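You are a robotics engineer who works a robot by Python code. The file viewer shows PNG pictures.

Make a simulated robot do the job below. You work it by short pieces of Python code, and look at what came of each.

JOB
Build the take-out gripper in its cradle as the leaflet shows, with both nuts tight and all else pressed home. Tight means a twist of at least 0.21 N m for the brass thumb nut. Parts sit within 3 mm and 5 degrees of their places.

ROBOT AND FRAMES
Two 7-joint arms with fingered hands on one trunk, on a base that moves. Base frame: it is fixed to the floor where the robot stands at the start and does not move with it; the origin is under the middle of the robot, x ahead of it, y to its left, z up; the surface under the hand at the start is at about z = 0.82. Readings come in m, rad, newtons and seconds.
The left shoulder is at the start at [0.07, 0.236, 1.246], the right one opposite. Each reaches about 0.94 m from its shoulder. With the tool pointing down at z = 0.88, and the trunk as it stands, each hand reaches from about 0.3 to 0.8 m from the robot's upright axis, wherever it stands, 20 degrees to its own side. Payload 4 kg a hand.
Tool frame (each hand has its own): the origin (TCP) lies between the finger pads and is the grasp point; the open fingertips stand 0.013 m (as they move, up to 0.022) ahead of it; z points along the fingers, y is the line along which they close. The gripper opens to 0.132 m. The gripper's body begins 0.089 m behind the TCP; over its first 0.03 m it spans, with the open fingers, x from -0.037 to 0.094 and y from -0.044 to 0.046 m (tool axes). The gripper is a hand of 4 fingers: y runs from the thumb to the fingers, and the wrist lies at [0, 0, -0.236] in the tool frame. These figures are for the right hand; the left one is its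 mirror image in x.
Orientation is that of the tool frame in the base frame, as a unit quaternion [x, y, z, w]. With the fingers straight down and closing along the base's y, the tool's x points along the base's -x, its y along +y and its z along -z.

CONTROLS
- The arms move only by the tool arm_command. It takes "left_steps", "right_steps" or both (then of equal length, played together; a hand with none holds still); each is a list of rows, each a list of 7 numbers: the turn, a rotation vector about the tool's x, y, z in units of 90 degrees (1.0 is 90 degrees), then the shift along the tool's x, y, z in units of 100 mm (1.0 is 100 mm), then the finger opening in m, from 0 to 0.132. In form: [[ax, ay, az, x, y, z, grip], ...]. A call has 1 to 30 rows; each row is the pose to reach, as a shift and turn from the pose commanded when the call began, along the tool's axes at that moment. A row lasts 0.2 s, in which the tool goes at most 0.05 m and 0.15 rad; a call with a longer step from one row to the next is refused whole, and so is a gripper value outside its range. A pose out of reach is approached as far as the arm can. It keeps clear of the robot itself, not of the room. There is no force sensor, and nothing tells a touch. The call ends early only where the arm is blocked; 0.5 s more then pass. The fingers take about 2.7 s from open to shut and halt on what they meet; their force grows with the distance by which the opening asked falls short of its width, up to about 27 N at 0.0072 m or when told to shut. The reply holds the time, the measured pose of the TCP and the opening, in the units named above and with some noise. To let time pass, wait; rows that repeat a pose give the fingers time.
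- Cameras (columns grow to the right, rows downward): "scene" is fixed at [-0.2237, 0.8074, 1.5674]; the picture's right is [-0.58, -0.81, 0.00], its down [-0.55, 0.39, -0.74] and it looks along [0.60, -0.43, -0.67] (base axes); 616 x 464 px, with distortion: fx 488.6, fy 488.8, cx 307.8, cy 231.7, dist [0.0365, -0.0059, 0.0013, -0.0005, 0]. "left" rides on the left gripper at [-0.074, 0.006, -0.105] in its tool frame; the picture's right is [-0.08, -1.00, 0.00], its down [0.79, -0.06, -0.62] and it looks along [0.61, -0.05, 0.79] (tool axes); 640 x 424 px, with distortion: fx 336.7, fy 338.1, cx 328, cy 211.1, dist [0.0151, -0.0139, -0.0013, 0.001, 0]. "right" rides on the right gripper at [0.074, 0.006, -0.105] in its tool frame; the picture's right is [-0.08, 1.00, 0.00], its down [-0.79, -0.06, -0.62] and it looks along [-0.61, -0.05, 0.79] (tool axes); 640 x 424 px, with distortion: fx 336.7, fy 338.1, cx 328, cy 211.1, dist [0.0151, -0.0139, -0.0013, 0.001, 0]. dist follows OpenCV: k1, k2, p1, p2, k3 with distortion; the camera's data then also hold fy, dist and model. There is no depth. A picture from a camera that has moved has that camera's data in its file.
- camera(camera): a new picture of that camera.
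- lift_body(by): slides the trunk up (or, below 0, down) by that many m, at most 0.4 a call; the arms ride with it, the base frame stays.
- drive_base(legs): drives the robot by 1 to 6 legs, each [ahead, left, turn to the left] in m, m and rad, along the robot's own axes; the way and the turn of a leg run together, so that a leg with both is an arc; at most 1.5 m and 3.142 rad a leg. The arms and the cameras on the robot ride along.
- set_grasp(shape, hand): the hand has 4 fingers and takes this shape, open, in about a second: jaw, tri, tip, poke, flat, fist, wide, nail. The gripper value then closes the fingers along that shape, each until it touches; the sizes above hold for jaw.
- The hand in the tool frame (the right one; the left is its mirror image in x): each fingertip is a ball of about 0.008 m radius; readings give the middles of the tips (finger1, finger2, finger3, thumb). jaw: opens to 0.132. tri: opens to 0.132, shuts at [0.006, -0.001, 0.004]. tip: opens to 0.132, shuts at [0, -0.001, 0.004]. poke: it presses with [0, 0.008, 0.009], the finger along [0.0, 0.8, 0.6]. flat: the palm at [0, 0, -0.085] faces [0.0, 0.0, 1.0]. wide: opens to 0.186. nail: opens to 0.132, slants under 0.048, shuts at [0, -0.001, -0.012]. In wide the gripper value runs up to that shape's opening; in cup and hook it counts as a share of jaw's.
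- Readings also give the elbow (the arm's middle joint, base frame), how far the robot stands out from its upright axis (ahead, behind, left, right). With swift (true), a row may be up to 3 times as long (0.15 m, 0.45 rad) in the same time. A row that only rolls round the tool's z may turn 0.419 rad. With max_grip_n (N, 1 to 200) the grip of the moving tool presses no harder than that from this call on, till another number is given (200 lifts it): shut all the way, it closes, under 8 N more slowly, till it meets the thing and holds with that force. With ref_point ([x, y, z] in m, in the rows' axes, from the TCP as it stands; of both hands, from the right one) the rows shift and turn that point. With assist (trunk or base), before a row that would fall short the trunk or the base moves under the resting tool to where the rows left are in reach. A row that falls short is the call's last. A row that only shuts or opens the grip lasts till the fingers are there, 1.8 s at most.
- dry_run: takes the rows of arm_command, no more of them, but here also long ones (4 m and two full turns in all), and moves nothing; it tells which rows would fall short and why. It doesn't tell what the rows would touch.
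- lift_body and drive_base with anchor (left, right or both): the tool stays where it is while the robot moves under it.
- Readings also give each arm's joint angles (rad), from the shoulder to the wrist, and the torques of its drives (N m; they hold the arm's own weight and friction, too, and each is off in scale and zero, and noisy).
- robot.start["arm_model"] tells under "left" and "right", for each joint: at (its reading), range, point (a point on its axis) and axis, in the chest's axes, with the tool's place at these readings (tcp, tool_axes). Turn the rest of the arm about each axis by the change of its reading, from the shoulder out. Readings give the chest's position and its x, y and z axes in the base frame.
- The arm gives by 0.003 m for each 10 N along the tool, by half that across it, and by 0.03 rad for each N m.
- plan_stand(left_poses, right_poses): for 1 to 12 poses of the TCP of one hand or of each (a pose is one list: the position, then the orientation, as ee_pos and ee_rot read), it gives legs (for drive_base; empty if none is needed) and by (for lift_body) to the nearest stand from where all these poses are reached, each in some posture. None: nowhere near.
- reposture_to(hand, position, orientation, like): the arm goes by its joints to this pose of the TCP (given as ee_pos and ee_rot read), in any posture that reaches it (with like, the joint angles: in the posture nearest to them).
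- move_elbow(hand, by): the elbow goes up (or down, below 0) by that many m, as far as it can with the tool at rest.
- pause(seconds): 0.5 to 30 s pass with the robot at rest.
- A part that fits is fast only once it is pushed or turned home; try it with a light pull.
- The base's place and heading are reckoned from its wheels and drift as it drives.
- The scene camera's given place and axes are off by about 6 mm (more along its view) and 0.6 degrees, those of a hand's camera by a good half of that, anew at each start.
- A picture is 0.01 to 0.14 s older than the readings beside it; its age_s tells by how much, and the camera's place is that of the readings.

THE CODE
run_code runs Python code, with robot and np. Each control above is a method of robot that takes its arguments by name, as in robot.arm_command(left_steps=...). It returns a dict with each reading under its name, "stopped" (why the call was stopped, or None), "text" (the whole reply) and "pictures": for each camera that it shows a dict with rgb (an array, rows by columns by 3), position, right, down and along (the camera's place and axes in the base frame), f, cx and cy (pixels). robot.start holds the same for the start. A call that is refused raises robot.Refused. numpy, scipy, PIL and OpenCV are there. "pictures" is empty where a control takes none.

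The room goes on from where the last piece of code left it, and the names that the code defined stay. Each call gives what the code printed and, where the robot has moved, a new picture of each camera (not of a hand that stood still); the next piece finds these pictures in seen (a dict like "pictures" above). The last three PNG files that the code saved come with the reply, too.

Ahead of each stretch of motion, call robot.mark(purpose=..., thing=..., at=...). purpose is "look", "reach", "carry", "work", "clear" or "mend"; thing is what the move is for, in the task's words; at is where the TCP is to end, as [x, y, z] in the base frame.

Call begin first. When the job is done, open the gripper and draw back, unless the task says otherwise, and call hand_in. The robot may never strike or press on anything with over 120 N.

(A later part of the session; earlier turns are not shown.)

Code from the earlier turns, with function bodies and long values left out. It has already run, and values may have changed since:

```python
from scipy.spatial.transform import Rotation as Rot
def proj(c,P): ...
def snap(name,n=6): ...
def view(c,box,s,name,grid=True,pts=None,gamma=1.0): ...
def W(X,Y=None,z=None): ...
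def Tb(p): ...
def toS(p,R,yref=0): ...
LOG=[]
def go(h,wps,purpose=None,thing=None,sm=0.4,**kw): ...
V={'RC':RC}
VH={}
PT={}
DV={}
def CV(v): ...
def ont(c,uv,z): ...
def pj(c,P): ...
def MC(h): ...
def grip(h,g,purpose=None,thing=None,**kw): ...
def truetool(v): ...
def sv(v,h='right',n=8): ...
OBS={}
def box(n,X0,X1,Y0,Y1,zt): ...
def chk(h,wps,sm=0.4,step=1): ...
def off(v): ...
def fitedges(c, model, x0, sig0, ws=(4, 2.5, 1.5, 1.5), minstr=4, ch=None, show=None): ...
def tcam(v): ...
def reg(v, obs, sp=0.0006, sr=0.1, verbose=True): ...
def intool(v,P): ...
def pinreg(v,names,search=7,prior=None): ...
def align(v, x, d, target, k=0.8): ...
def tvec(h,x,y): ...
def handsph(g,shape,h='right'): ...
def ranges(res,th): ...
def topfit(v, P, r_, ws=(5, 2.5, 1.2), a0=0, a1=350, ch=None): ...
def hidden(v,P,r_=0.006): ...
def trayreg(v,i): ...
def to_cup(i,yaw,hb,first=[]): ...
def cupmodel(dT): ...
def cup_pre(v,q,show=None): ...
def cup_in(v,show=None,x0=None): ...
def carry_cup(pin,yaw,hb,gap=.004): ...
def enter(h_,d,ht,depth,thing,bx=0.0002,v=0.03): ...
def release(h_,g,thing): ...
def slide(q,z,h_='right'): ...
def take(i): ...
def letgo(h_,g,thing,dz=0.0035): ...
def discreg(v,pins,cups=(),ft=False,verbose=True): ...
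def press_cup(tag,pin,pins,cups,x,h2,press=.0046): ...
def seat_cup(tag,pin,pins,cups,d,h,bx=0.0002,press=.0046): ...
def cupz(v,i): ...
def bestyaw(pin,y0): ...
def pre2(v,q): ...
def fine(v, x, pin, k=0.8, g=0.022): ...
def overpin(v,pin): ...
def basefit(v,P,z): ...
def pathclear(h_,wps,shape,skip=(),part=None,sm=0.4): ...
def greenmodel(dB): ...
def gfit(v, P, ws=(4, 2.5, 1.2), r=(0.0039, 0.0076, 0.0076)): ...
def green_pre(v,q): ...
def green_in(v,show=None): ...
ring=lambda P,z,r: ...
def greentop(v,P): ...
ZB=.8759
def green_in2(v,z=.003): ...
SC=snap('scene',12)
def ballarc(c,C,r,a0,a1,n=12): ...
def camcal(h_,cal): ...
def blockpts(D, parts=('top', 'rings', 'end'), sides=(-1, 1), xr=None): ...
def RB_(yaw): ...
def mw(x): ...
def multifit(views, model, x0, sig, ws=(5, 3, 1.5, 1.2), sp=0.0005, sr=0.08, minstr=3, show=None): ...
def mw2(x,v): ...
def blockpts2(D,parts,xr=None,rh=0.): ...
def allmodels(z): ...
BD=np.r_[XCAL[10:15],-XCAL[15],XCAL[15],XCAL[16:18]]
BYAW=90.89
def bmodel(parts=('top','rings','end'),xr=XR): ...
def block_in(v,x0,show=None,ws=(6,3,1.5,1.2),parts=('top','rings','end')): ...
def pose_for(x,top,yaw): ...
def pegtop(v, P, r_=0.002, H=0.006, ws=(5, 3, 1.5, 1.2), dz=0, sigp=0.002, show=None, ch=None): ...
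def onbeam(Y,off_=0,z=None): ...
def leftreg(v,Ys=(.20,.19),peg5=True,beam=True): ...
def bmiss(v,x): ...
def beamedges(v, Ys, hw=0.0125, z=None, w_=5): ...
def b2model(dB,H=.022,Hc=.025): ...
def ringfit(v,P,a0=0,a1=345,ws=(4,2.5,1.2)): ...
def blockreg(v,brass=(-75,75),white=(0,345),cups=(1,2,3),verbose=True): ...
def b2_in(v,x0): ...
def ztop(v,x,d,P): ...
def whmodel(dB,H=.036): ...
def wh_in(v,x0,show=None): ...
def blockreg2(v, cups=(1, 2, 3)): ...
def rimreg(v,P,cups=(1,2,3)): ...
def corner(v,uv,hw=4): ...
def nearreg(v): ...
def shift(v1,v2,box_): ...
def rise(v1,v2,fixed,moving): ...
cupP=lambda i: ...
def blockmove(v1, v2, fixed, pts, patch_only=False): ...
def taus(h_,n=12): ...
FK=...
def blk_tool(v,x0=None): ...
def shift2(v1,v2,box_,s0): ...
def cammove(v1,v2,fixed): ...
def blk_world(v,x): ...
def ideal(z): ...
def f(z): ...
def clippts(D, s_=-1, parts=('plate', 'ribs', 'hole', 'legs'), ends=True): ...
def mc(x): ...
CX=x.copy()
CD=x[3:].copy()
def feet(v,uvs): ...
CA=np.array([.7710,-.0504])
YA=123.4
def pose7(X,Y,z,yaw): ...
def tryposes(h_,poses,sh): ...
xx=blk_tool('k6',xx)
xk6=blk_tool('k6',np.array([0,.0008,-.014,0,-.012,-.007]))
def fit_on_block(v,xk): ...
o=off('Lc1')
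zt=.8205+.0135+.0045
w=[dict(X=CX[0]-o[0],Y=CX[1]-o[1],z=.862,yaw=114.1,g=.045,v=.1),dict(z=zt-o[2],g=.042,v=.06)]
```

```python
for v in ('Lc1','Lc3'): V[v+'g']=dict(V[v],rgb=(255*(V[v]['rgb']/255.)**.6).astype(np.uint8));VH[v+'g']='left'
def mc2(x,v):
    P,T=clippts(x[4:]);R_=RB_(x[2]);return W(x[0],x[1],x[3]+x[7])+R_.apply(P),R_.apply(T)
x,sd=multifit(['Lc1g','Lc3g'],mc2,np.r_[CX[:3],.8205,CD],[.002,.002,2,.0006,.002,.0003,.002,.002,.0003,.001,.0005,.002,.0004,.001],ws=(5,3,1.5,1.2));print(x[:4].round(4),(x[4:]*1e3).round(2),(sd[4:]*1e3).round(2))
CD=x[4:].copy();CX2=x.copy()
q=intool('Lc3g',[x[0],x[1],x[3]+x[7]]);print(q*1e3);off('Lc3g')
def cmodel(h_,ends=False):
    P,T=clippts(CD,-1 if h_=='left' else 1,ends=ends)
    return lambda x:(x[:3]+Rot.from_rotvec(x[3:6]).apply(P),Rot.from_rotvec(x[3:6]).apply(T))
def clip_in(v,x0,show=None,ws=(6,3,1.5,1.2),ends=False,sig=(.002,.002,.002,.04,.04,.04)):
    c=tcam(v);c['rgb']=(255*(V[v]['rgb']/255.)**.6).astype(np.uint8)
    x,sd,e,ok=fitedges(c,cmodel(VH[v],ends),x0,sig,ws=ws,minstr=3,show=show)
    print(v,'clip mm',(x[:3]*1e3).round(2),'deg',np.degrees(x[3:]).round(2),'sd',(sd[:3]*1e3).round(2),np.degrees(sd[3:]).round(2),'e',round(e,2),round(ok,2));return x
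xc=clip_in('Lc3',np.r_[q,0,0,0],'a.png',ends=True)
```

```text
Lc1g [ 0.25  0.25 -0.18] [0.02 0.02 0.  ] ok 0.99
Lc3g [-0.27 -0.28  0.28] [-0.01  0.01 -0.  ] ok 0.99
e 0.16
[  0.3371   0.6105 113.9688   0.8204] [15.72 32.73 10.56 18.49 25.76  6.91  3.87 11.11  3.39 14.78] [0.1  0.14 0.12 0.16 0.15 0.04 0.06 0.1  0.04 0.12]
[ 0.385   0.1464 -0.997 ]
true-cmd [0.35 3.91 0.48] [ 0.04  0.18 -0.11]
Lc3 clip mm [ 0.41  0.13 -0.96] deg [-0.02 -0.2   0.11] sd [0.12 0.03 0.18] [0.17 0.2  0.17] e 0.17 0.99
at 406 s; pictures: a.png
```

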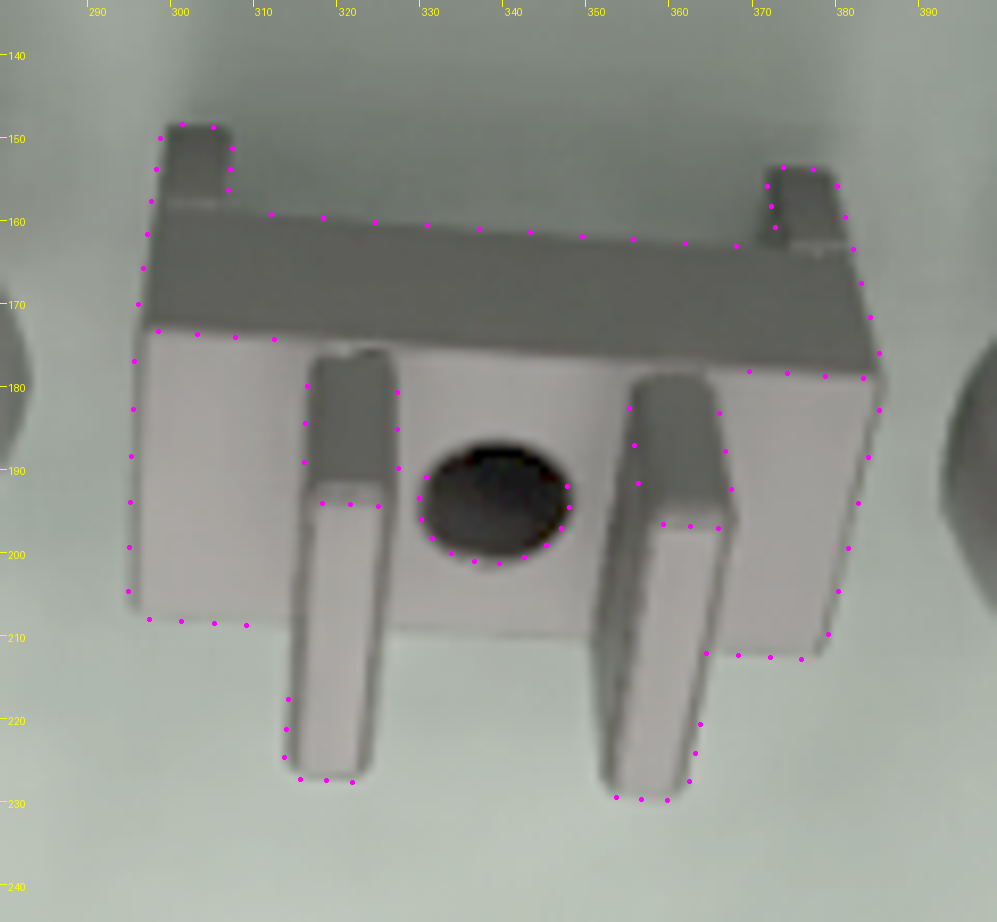

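```python
PT['peg1']=onbeam(.3352,0,.8852);OBS.pop('flange');box('flange',.40,.468,.383,.40,.90);box('cradleL',.399,.468,.27,.30,.872)
grip('left',0.02,'reach','black clip',max_grip_n=27)
sv('Lc4','left');xc=clip_in('Lc4',xc)
OL=np.array([.0013,.0035,.0])
sF=pose_for(xc,np.r_[PT['peg1'][:2],.886+.006+CD[2]],BYAW);print(sF);sF[:3]-=OL
w=[dict(dz=.01,v=.06),dict(z=.885,Y=.59,X=.342,v=.2),dict(X=.385,Y=.45,z=.94,yaw=100,tx=sF[4],ty=sF[5]),dict(X=sF[0]-.004,Y=sF[1]+.01,z=.938,yaw=sF[3]),dict(X=sF[0],Y=sF[1],z=.922,v=.1),dict(z=sF[2],v=.06)]
pathclear('left',w,'tip',part=(.018,.019));chk('left',w)
go('left',w,'carry','black clip')
sv('Lc5','left');xc=clip_in('Lc5',xc,'b.png');view(V['Lc5'],[250,60,440,424],3.5,'a.png',gamma=.6)
```

```text
t 407.2 cmd [  0.3367   0.607    0.8374 114.1      0.       0.       0.02  ] | err rd [ 1.1  3.7 -0.5] [ 0.08  0.17 -0.15] cam [0.1 4.7 0.6] [ 0.13  0.19 -0.05] w 0.0299 
    q [ 1.86  1.44 -2.23  2.26 -1.25 -0.2  -0.38] tau [ 7.96 -3.71  7.27  1.04 -0.06  0.02 -0.09]
Lc4 clip mm [ 0.56  0.38 -2.28] deg [ 0.84 -0.07 -0.05] sd [0.14 0.04 0.19] [0.18 0.26 0.18] e 0.11 0.96
[ 0.4343  0.3358  0.9003 90.8446 -0.8429 -0.0835]
13 . . . . . . . . . . . 6part-beam 3part-beam
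13 rows: every row is in reach
t 410.7 cmd [ 0.433   0.3323  0.9003 90.8446 -0.8429 -0.0835  0.02  ] | err rd [ 0.9  4.2 -0.5] [0.16 0.27 0.07] cam [ 1.7  3.6 -0.6] [0.17 0.35 0.17] w 0.0303 
    q [ 1.87  0.48 -2.02  2.09 -1.18  0.08  0.  ] tau [15.87  0.31  8.12 -0.88  0.02 -0.04 -0.12]
Lc5 clip mm [ 0.64  0.23 -2.15] deg [1.29 0.6  0.04] sd [0.15 0.04 0.21] [0.18 0.29 0.2 ] e 0.2 0.99
at 411 s; pictures: scene, left, b.png, a.png
```

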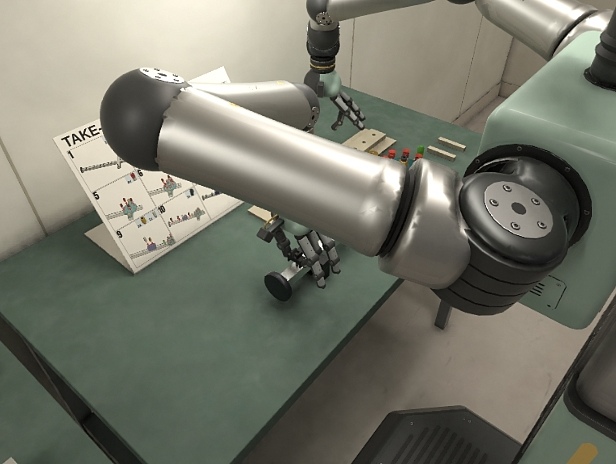

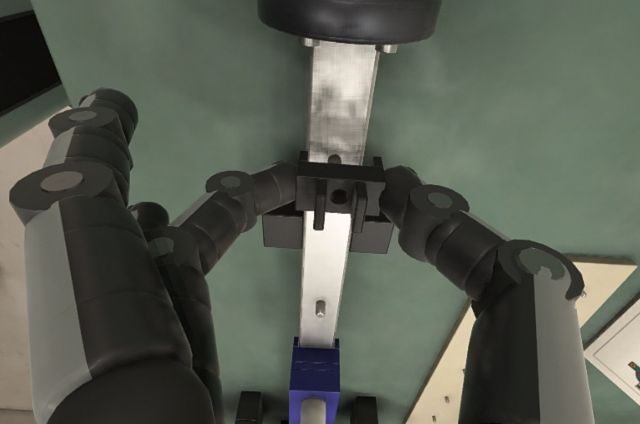

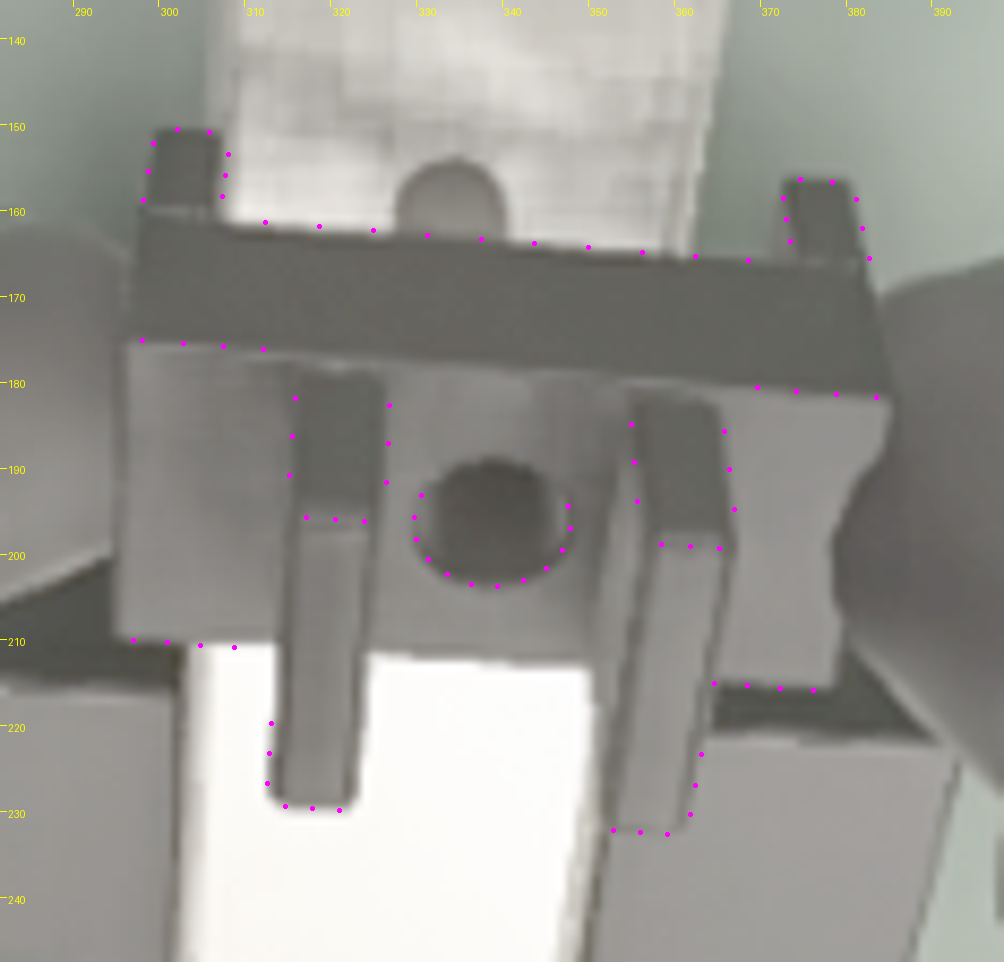

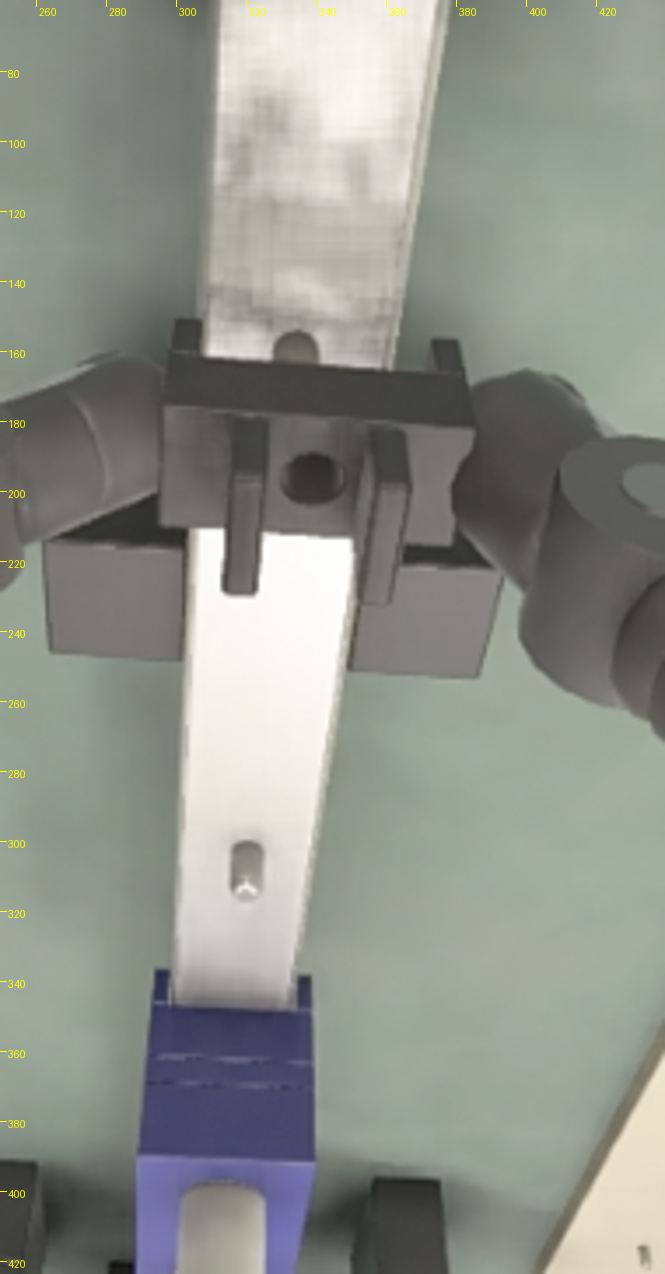

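```python
def pegfoot(v,P,a=70,sides=True,ws=(5,2.5,1.2)):
    c=dict(CV(v));c['rgb']=V[v]['rgb'];d=Tb(c['position'])-P;a0=np.arctan2(d[1],d[0])
    aa=np.radians(np.linspace(-a,a,13))+a0;U=np.c_[np.cos(aa),np.sin(aa),0*aa];T=np.c_[-np.sin(aa),np.cos(aa),0*aa];S_=[np.array([np.cos(a0+s),np.sin(a0+s),0]) for s in(-1.55,1.55)]
    def m(x):
        A=[U*x[2]+[x[0],x[1],ZB]];TT=[T]
        if sides: A+=[np.array([s*x[2]+[x[0],x[1],ZB+zz] for zz in np.linspace(.001,sides,4)]) for s in S_];TT+=[np.tile([0,0,1],(8,1))]
        return W(np.vstack(A)),W(np.vstack(TT))
    x,sd,e,ok=fitedges(c,m,[P[0],P[1],.003],[.003,.003,.00015],ws=ws,minstr=2.5);print('  foot',x.round(4),round(e,2),round(ok,2));return np.r_[x[:2],ZB],pj(c,[x[0],x[1],ZB])
v='Lc5';DV[v]=np.zeros(6)
for k in range(2):
    obs=[(np.r_[PT['peg2'][:2],ZB],pegfoot(v,PT['peg2'],sides=.007)[1],.3)]
    P1,uv1=pegfoot(v,PT['peg1'],sides=.002)
    for Y,a in beamedges(v,(.372,.36,.27,.21)):
        m_=(a[0][0]+a[1][0])/2
        if abs(a[1][0]-a[0][0]-.0247)<.0006: obs.append((onbeam(Y,0,ZB-.001),pj(CV(v),onbeam(Y,m_,ZB-.001)),.7))
    if k==0: reg(v,obs,sp=.001,sr=.15)
off(v)
def cmiss(v,x,P):
    p,R_=truetool(v);Rb=R_*Rot.from_rotvec(x[3:]);roof=Tb(p+R_.apply(x[:3])+Rb.apply([0,0,CD[2]]));yw=BYAW+360*round((V[v]['cmd'][3]-BYAW)/360);s_=toS(p,Rb,yw)
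    print('roof',roof.round(4),'miss mm',((np.r_[P[:2],ZB]-roof)*1e3).round(2),'yaw,tx,ty',(s_[3:]-[yw,0,0]).round(2))
    dd=pose_for(x,np.r_[P[:2],roof[2]+CD[2]],yw)-toS(p,R_,yw);print('delta',(dd[:3]*1e3).round(2),dd[3:].round(2));return dd,roof
dd,roof=cmiss(v,xc,P1)
```

```text
foot [0.4347 0.2361 0.0029] 0.01 1.0
  foot [0.4325 0.3359 0.0029] 0.05 1.0
Lc5 [(0.372, -1.2, 24.5), (0.36, -1.25, 24.6), (0.27, -1.0, 24.9), (0.21, -0.55, 24.6)]
Lc5 dv [0.93 0.42 0.49] [-0.02 -0.01 -0.14] res [[-0.1, 0.2], [0.2, 0.0], [0.4, -0.1], [0.3, -0.5], [-0.2, -0.6]]
  foot [0.4355 0.2355 0.0029] 0.02 1.0
  foot [0.4335 0.3358 0.0029] 0.09 1.0
Lc5 [(0.372, -0.2, 24.3), (0.36, -0.25, 24.4), (0.27, -0.1, 24.9), (0.21, 0.25, 24.8)]
true-cmd [ 2.3   4.08 -0.07] [0.03 0.32 0.1 ]
roof [0.4352 0.3356 0.8918] miss mm [ -1.7    0.17 -15.9 ] yaw,tx,ty [-0.05  0.78 -0.56]
delta [-1.59  0.09  0.01] [ 0.05 -0.78  0.56]
at 411 s; pictures: none, as the robot has not moved
```

```python
P1=np.array([.4335,.3356,ZB]);dd,roof=cmiss(v,xc,P1)
def clip_enter(h_,dd,roof,depth=.0035):
    return go(h_,[dict(dX=dd[0],dY=dd[1],dz=-(roof[2]-.888),dyaw=dd[3],dtx=dd[4],dty=dd[5],v=.04,T=.25),dict(dz=-.002-depth,v=.025)],'carry','black clip',sm=.3)
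clip_enter('left',dd,roof)
def reg_l(v,Ys=(.372,.36,.27,.21)):
    DV[v]=np.zeros(6)
    for k in range(2):
        obs=[(np.r_[PT['peg2'][:2],ZB],pegfoot(v,PT['peg2'],sides=.007)[1],.3)]
        for Y,a in beamedges(v,Ys):
            m_=(a[0][0]+a[1][0])/2
            if abs(a[1][0]-a[0][0]-.0247)<.0006: obs.append((onbeam(Y,0,ZB-.001),pj(CV(v),onbeam(Y,m_,ZB-.001)),.7))
        if k==0: reg(v,obs,sp=.001,sr=.15)
    return off(v)
sv('Lc6','left');xc=clip_in('Lc6',xc);reg_l('Lc6');dd,roof=cmiss('Lc6',xc,P1)
view(V['Lc6'],[270,120,410,260],6,'a.png',gamma=.6)
```

```text
roof [0.4352 0.3356 0.8918] miss mm [ -1.74   0.   -15.9 ] yaw,tx,ty [-0.05  0.78 -0.56]
delta [-1.63 -0.08  0.01] [ 0.05 -0.78  0.56]
t 411.7 cmd [ 0.4314  0.3322  0.891  90.8958 -1.6204  0.4724  0.02  ] | err rd [0.  3.6 2.1] [ 0.2   0.1  -0.21] cam [-0.4  2.7  0.9] [ 0.19  0.06 -0.19] w 0.0303 
    q [ 1.84  0.46 -2.04  2.06 -1.16  0.08 -0.01] tau [15.63  0.08  7.49 -0.33  0.12  0.14 -0.05]
Lc6 clip mm [ 0.62  0.49 -2.64] deg [1.31 0.22 0.34] sd [0.16 0.05 0.22] [0.22 0.2  0.21] e 0.2 0.94
  foot [0.4341 0.2344 0.0029] 0.08 1.0
Lc6 [(0.372, -0.05, 30.0), (0.36, 0.75, 29.6), (0.27, 0.35, 29.2), (0.21, -1.15, 25.0)]
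Lc6 dv [ 1.17  0.75 -0.25] [-0.   -0.01  0.03] res [[0.1, -0.1], [-0.4, 0.7]]
  foot [0.4354 0.2352 0.0029] 0.09 1.0
Lc6 [(0.372, -1.3, 24.9), (0.36, -1.05, 24.4), (0.27, -0.45, 24.8), (0.21, 0.2, 24.9)]
true-cmd [1.16 3.56 1.26] [ 0.23  0.09 -0.21]
roof [0.4321 0.3351 0.8843] miss mm [ 1.42  0.48 -8.43] yaw,tx,ty [-0.1  -0.21  0.07]
delta [1.39 0.49 0.  ] [ 0.1   0.21 -0.07]
at 412 s; pictures: scene, left, a.png
```

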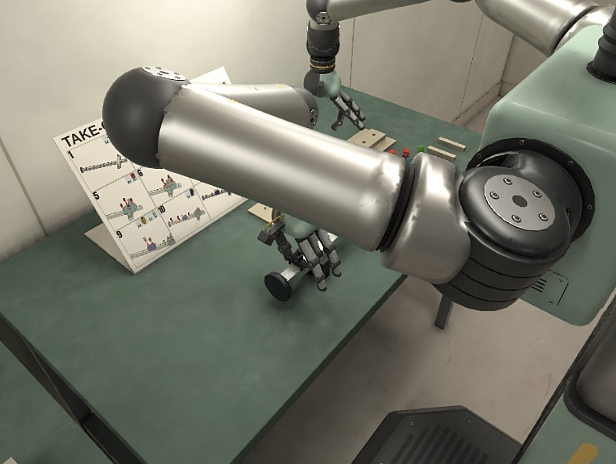

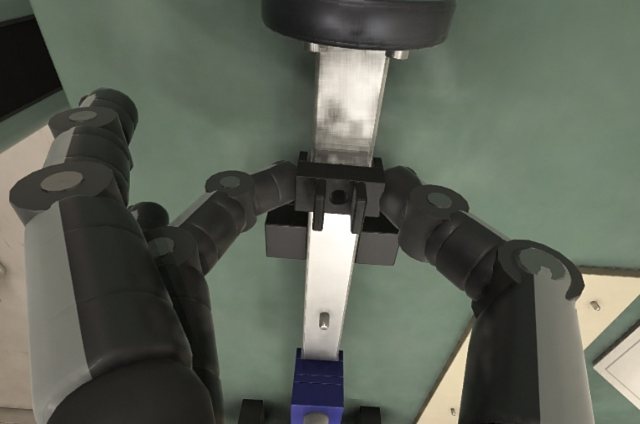

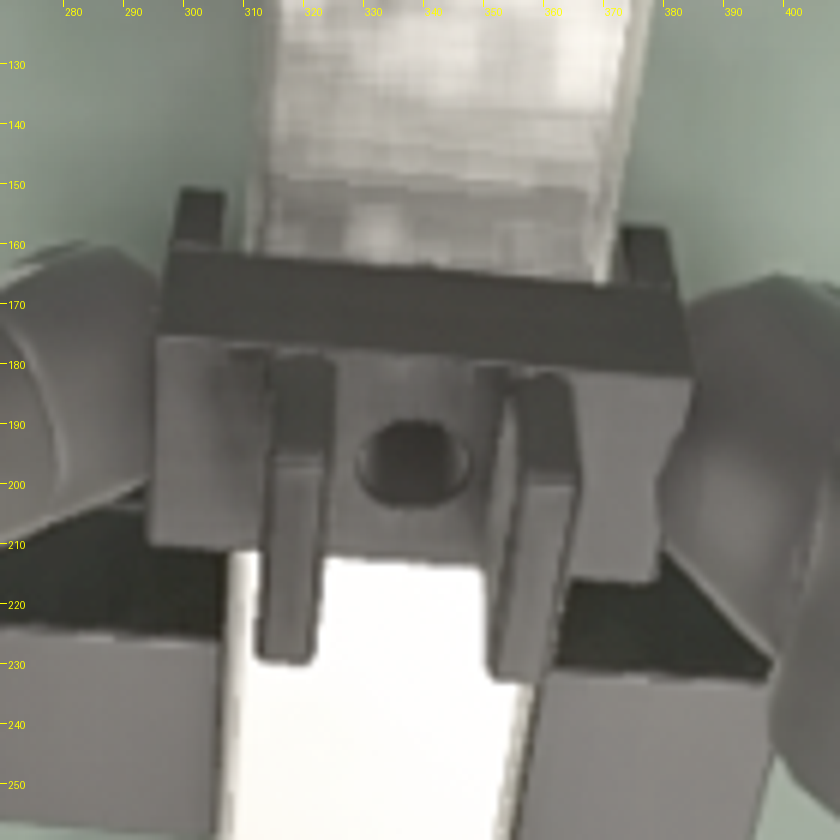

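```python
import inspect
from PIL import Image
c=sv('Lc7','left')
Image.fromarray(np.clip(255*(c['rgb']/255.)**.6,0,255).astype(np.uint8)).resize((1280,848),Image.LANCZOS).save('/tmp/a.png')
s=snap('scene',4)
Image.fromarray(np.clip(s['rgb'],0,255).astype(np.uint8)).resize((1232,928),Image.LANCZOS).save('/tmp/b.png')
```

```text
at 412 s; pictures: a.png, b.png
```

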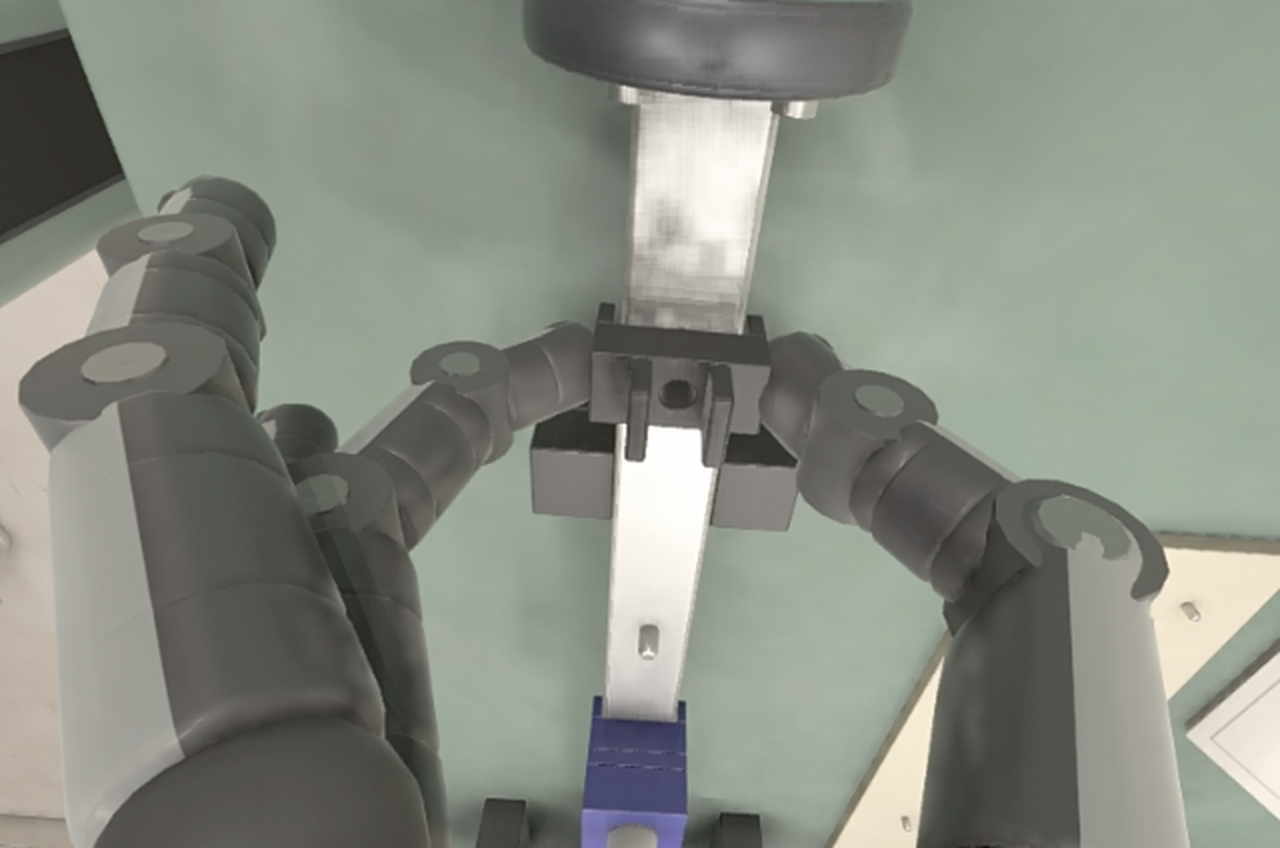

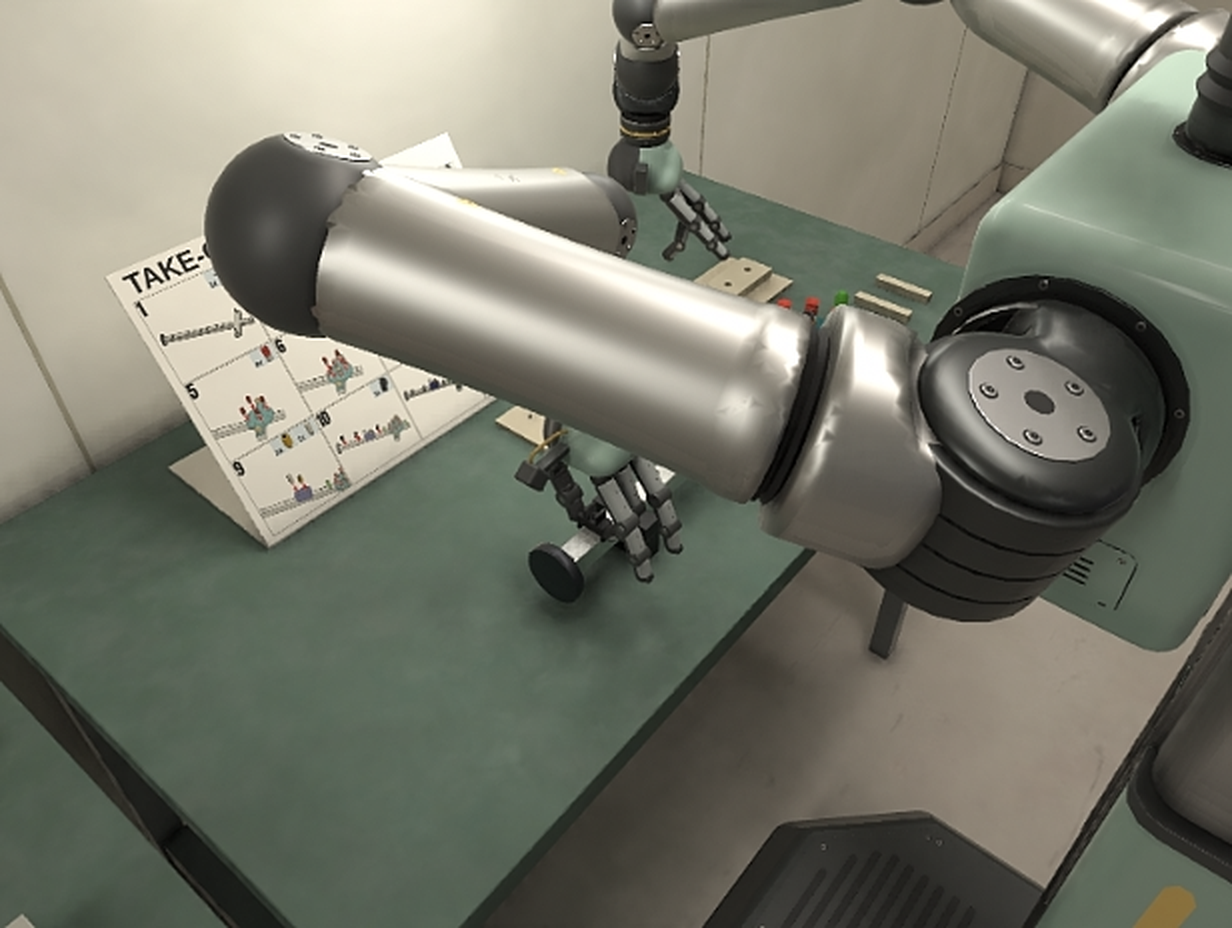

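```python
xc7=clip_in('Lc7',xc)
reg_l('Lc7');cmiss('Lc7',xc7,P1)
view(V['Lc7'],(280,125,400,245),9,'/tmp/a.png',gamma=.6)
for l in LOG[-6:]:
    print(l[0],l[1],l[2].round(4),((l[3]-l[2][:6])[:3]*1e3).round(1),((l[7]-l[2][:6])[:3]*1e3).round(1),(l[7]-l[2][:6])[3:].round(2),l[4],l[5])
```

```text
Lc7 clip mm [ 0.61  0.49 -2.66] deg [1.34 0.26 0.34] sd [0.15 0.05 0.22] [0.21 0.2  0.2 ] e 0.2 0.94
  foot [0.4341 0.2344 0.003 ] 0.08 1.0
Lc7 [(0.372, 0.0, 30.1), (0.36, 0.4, 28.9), (0.27, 0.35, 29.2), (0.21, -1.15, 25.0)]
Lc7 dv [ 1.16  0.75 -0.26] [-0.   -0.01  0.03] res [[0.1, -0.1], [-0.4, 0.7]]
  foot [0.4354 0.2352 0.0029] 0.08 1.0
Lc7 [(0.372, -1.3, 24.9), (0.36, -1.05, 24.4), (0.27, -0.45, 24.8), (0.21, 0.2, 24.9)]
true-cmd [1.16 3.57 1.26] [ 0.23  0.09 -0.21]
roof [0.4321 0.3351 0.8843] miss mm [ 1.42  0.47 -8.44] yaw,tx,ty [-0.1  -0.19  0.03]
delta [1.39 0.48 0.  ] [ 0.1   0.19 -0.03]
right 400.7 [ 0.4358  0.1494  0.8926 90.89    0.      0.      0.046 ] [1.4 0.5 0.5] [ 0.7  0.9 -0.1] [-0.41  0.09 -0.29] 0.047 [19.64  0.16  7.23 -1.68 -0.07 -0.31  0.13]
right 404.1 [  0.684   -0.0504   0.925  123.4      0.       0.       0.05  ] [-0.   1.3  1.5] [0.6 1.2 0.4] [ 0.2  -0.06 -0.19] 0.0497 [25.73 -1.44  6.47 -2.91  0.04 -0.4   0.19]
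left 405.9 [  0.3367   0.607    0.8374 114.1      0.       0.       0.042 ] [ 1.1  3.6 -0.3] [0.2 4.6 0.7] [ 0.11  0.21 -0.05] 0.0429 [ 7.8  -3.29  7.06  1.15  0.02 -0.05 -0.12]
left 407.2 [  0.3367   0.607    0.8374 114.1      0.       0.       0.02  ] [ 1.1  3.7 -0.5] [0.1 4.7 0.6] [ 0.13  0.19 -0.05] 0.0299 [ 7.96 -3.71  7.27  1.04 -0.06  0.02 -0.09]
left 410.7 [ 0.433   0.3323  0.9003 90.8446 -0.8429 -0.0835  0.02  ] [ 0.9  4.2 -0.5] [ 1.7  3.6 -0.6] [0.17 0.35 0.17] 0.0303 [15.87  0.31  8.12 -0.88  0.02 -0.04 -0.12]
left 411.7 [ 0.4314  0.3322  0.891  90.8958 -1.6204  0.4724  0.02  ] [0.  3.6 2.1] [-0.4  2.7  0.9] [ 0.19  0.06 -0.19] 0.0303 [15.63  0.08  7.49 -0.33  0.12  0.14 -0.05]
at 412 s; pictures: a.png
```

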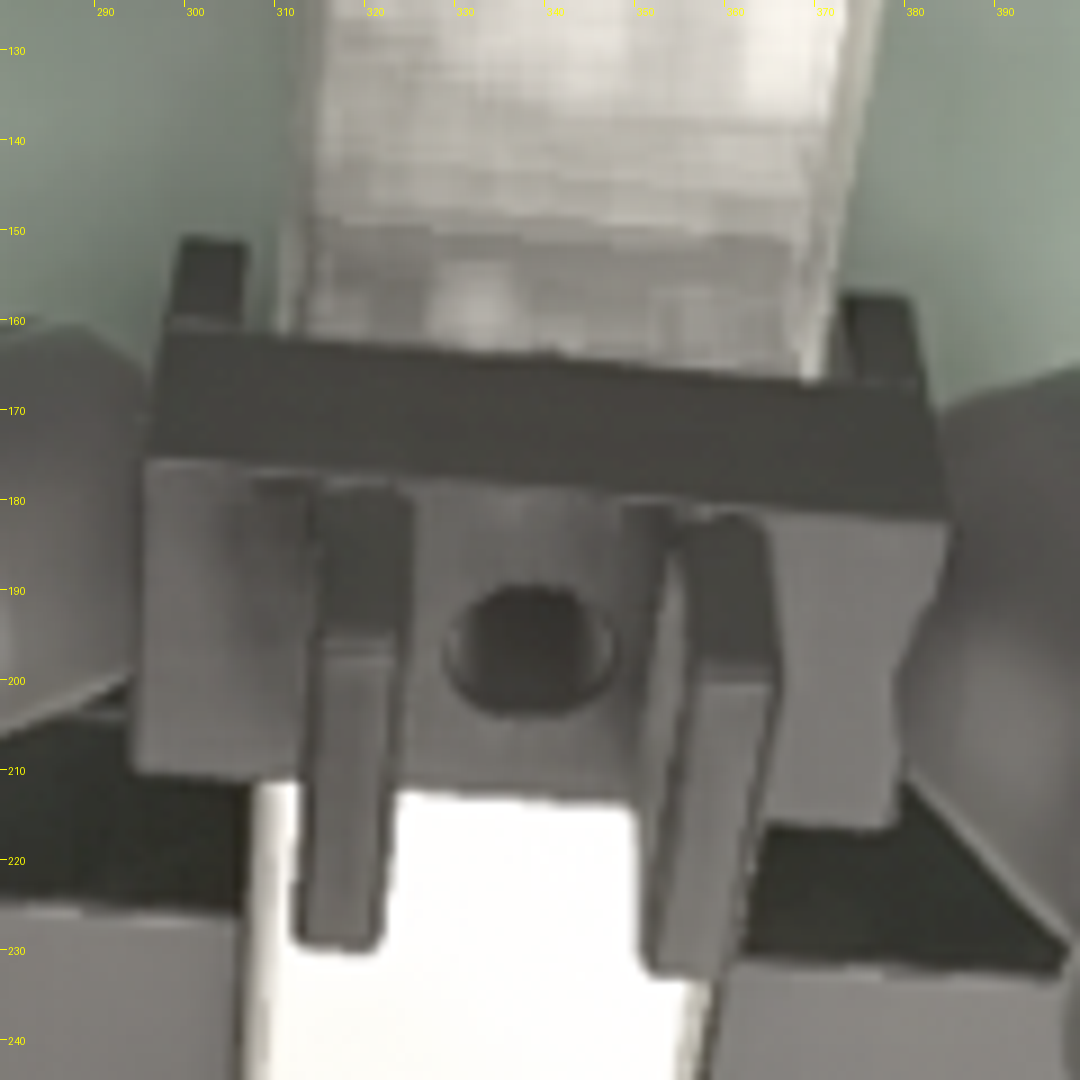

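```python
go('left',[dict(dX=.0009,dY=.0002,dz=.0003,v=.02,T=.2),dict(dz=-.0038,v=.02)],'carry','black clip',sm=.3)
sv('Lc8','left');xc8=clip_in('Lc8',xc7)
DV['Lc8']=DV['Lc7'].copy();off('Lc8')
view(V['Lc8'],(280,125,400,245),9,'/tmp/a.png',gamma=.6)
print(pegfoot('Lc8',PT['peg2'],sides=.007));beamedges('Lc8',(.372,.36,.27,.21));cmiss('Lc8',xc8,P1)
```

```text
t 412.7 cmd [ 0.4323  0.3324  0.8875 90.8958 -1.6204  0.4724  0.02  ] | err rd [ 0.7  3.7 -0.1] [ 0.2   0.19 -0.13] cam [ 0.2  2.8 -0.1] [ 0.14  0.1  -0.19] w 0.0303 
    q [ 1.83  0.46 -2.05  2.06 -1.15  0.06 -0.01] tau [16.39 -0.33  7.98 -0.55  0.   -0.07 -0.07]
Lc8 clip mm [ 0.72  0.42 -2.18] deg [ 1.23 -0.11  0.27] sd [0.15 0.04 0.22] [0.19 0.25 0.21] e 0.22 0.93
true-cmd [ 1.75  3.69 -0.34] [ 0.2   0.15 -0.17]
  foot [0.4357 0.2359 0.0029] 0.09 1.0
(array([0.4357, 0.2359, 0.8759]), array([321.7661, 321.5644]))
Lc8 [(0.372, -0.9, 24.9), (0.36, -0.35, 24.0), (0.27, 0.0, 24.7), (0.21, 0.35, 24.6)]
roof [0.4336 0.3354 0.8788] miss mm [-0.12  0.18 -2.86] yaw,tx,ty [-0.06 -0.24  0.44]
delta [-0.15  0.24 -0.  ] [ 0.06  0.24 -0.44]
at 413 s; pictures: scene, left, a.png
```

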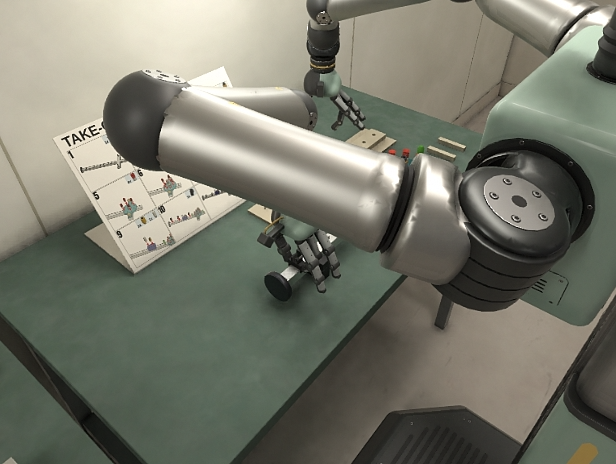

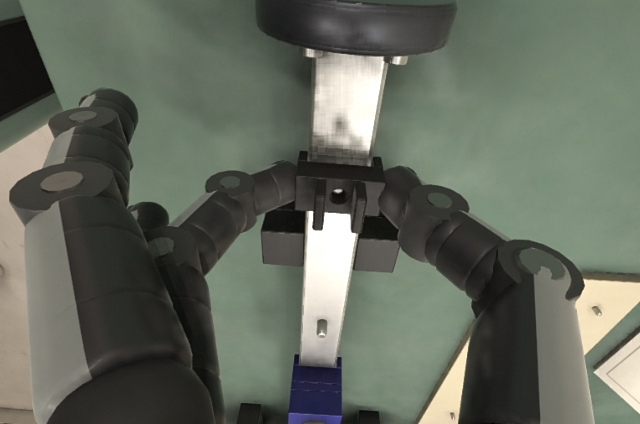

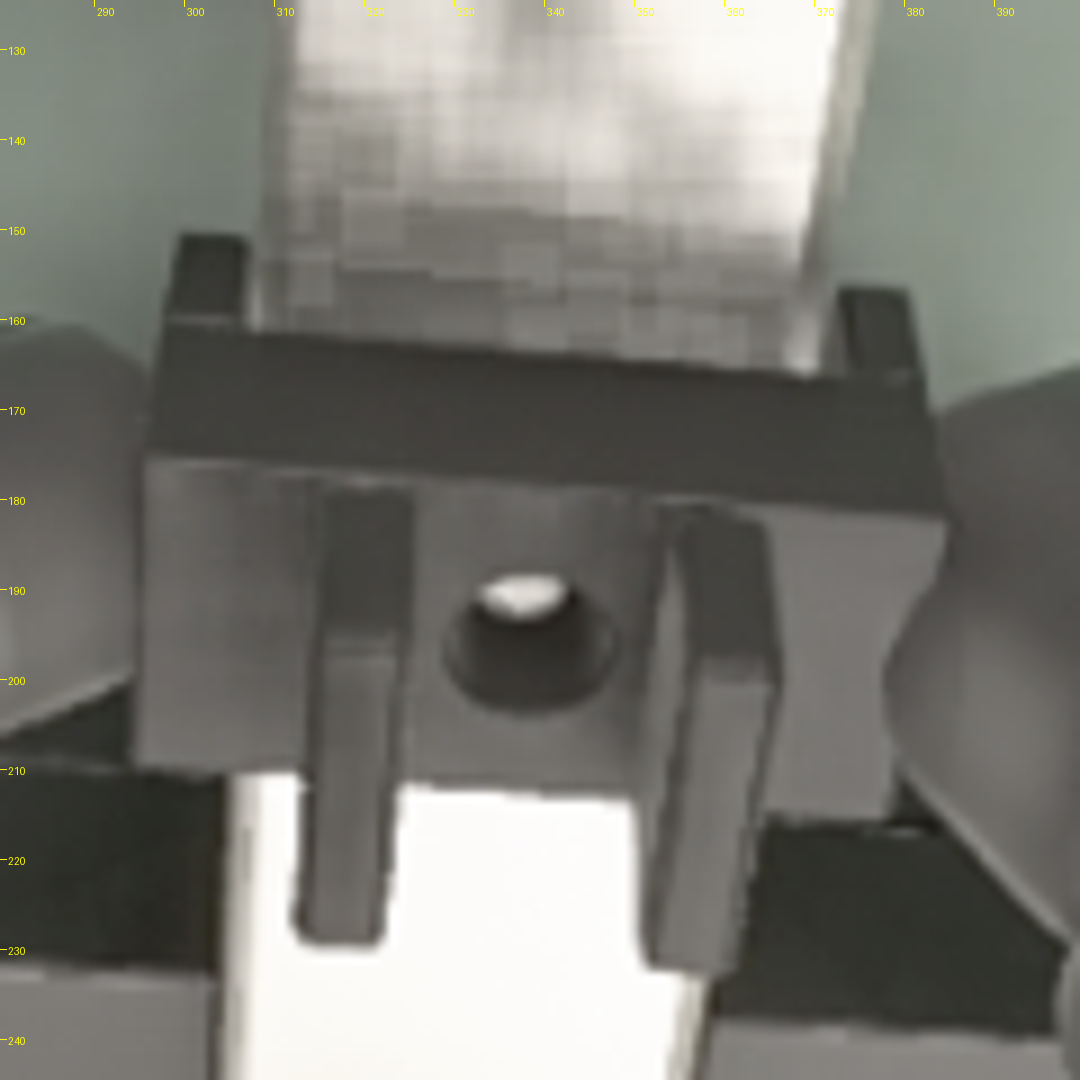

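```python
go('left',[dict(dz=-.0095,v=.025)],'work','black clip',sm=.3)
sv('Lc9','left');xc9=clip_in('Lc9',xc8)
DV['Lc9']=DV['Lc7'].copy();off('Lc9')
view(V['Lc9'],(280,125,400,245),9,'/tmp/a.png',gamma=.6)
print(pegfoot('Lc9',PT['peg2'],sides=.007));beamedges('Lc9',(.372,.36,.27,.21));cmiss('Lc9',xc9,P1)
```

```text
t 413.8 cmd [ 0.4323  0.3324  0.878  90.8958 -1.6204  0.4724  0.02  ] | err rd [0.4 3.6 5.6] [ 0.2   0.26 -0.23] cam [-0.4  3.6  3.8] [ 0.2   0.3  -0.27] w 0.031 
    q [ 1.82  0.46 -2.05  2.05 -1.15  0.05 -0.02] tau [12.33 -0.99  4.9  -0.52  0.59 -0.04 -0.07]
Lc9 clip mm [ 0.21  0.9  -4.43] deg [1.39 0.82 0.28] sd [0.15 0.05 0.21] [0.22 0.26 0.2 ] e 0.2 0.94
true-cmd [1.34 4.   4.47] [ 0.24  0.29 -0.26]
  foot [0.4351 0.236  0.0029] 0.1 1.0
(array([0.4351, 0.236 , 0.8759]), array([321.0786, 328.6536]))
Lc9 [(0.372, -1.35, 24.8), (0.36, -0.75, 23.8), (0.27, -0.65, 24.8), (0.21, -0.25, 24.8)]
roof [0.4328 0.336  0.8763] miss mm [ 0.67 -0.43 -0.44] yaw,tx,ty [-0.03  0.06 -0.58]
delta [ 0.68 -0.49  0.  ] [ 0.04 -0.07  0.58]
at 414 s; pictures: scene, left, a.png
```

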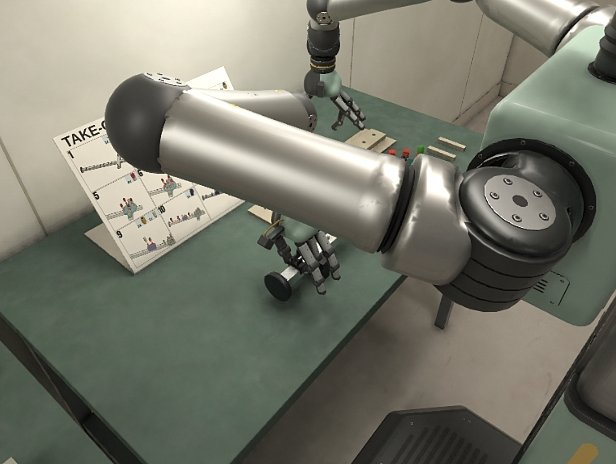

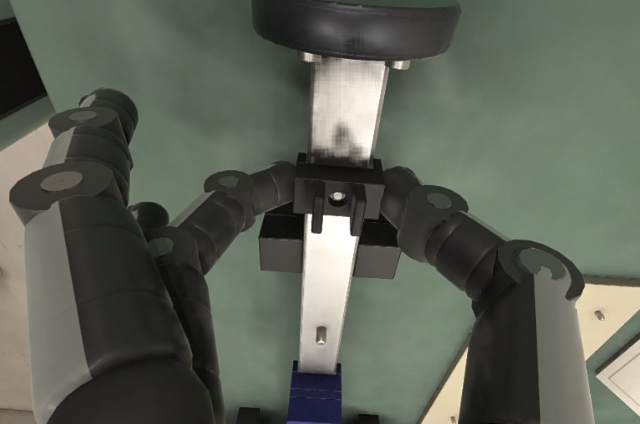

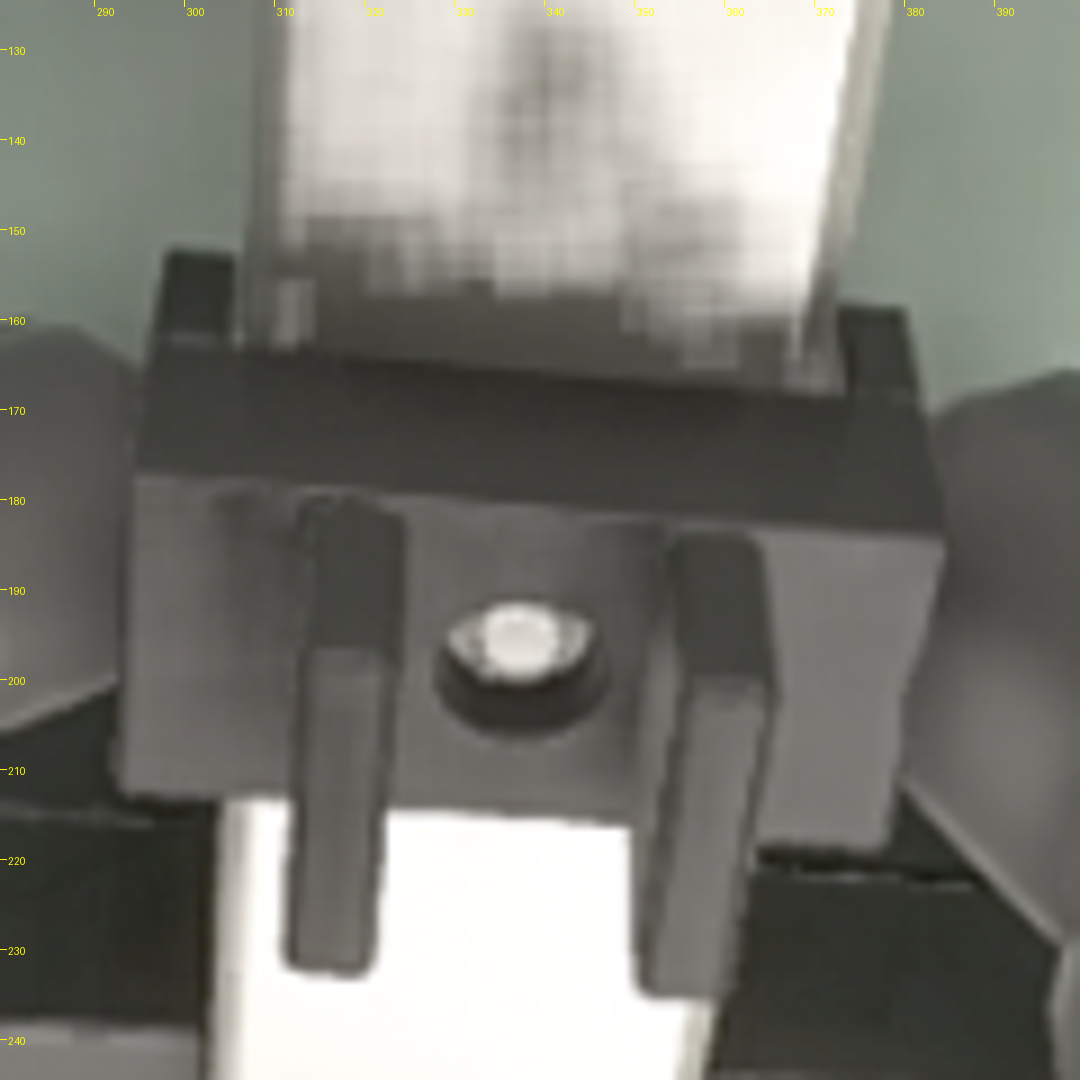

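```python
print(CD)
c=CV('Lc9')
pts=[pj(c,[0.4351,0.236,ZB+zz]) for zz in (0,.008,.009,.010,.011)]
view(V['Lc9'],(300,315,345,360),22,'/tmp/a.png',gamma=1.3,pts=pts)
ct=tcam('Lc9');Rb=Rot.from_rotvec(xc9[3:])
pts=[proj(ct,(xc9[:3]+Rb.apply([0,0,zz]))[None])[0] for zz in (0,.001,.002,.003)]
view(V['Lc9'],(320,180,355,215),28,'/tmp/b.png',gamma=.7,pts=pts)
```

```text
[0.0157 0.0327 0.0106 0.0185 0.0258 0.0069 0.0039 0.0111 0.0034 0.0148]
at 414 s; pictures: a.png, b.png
```

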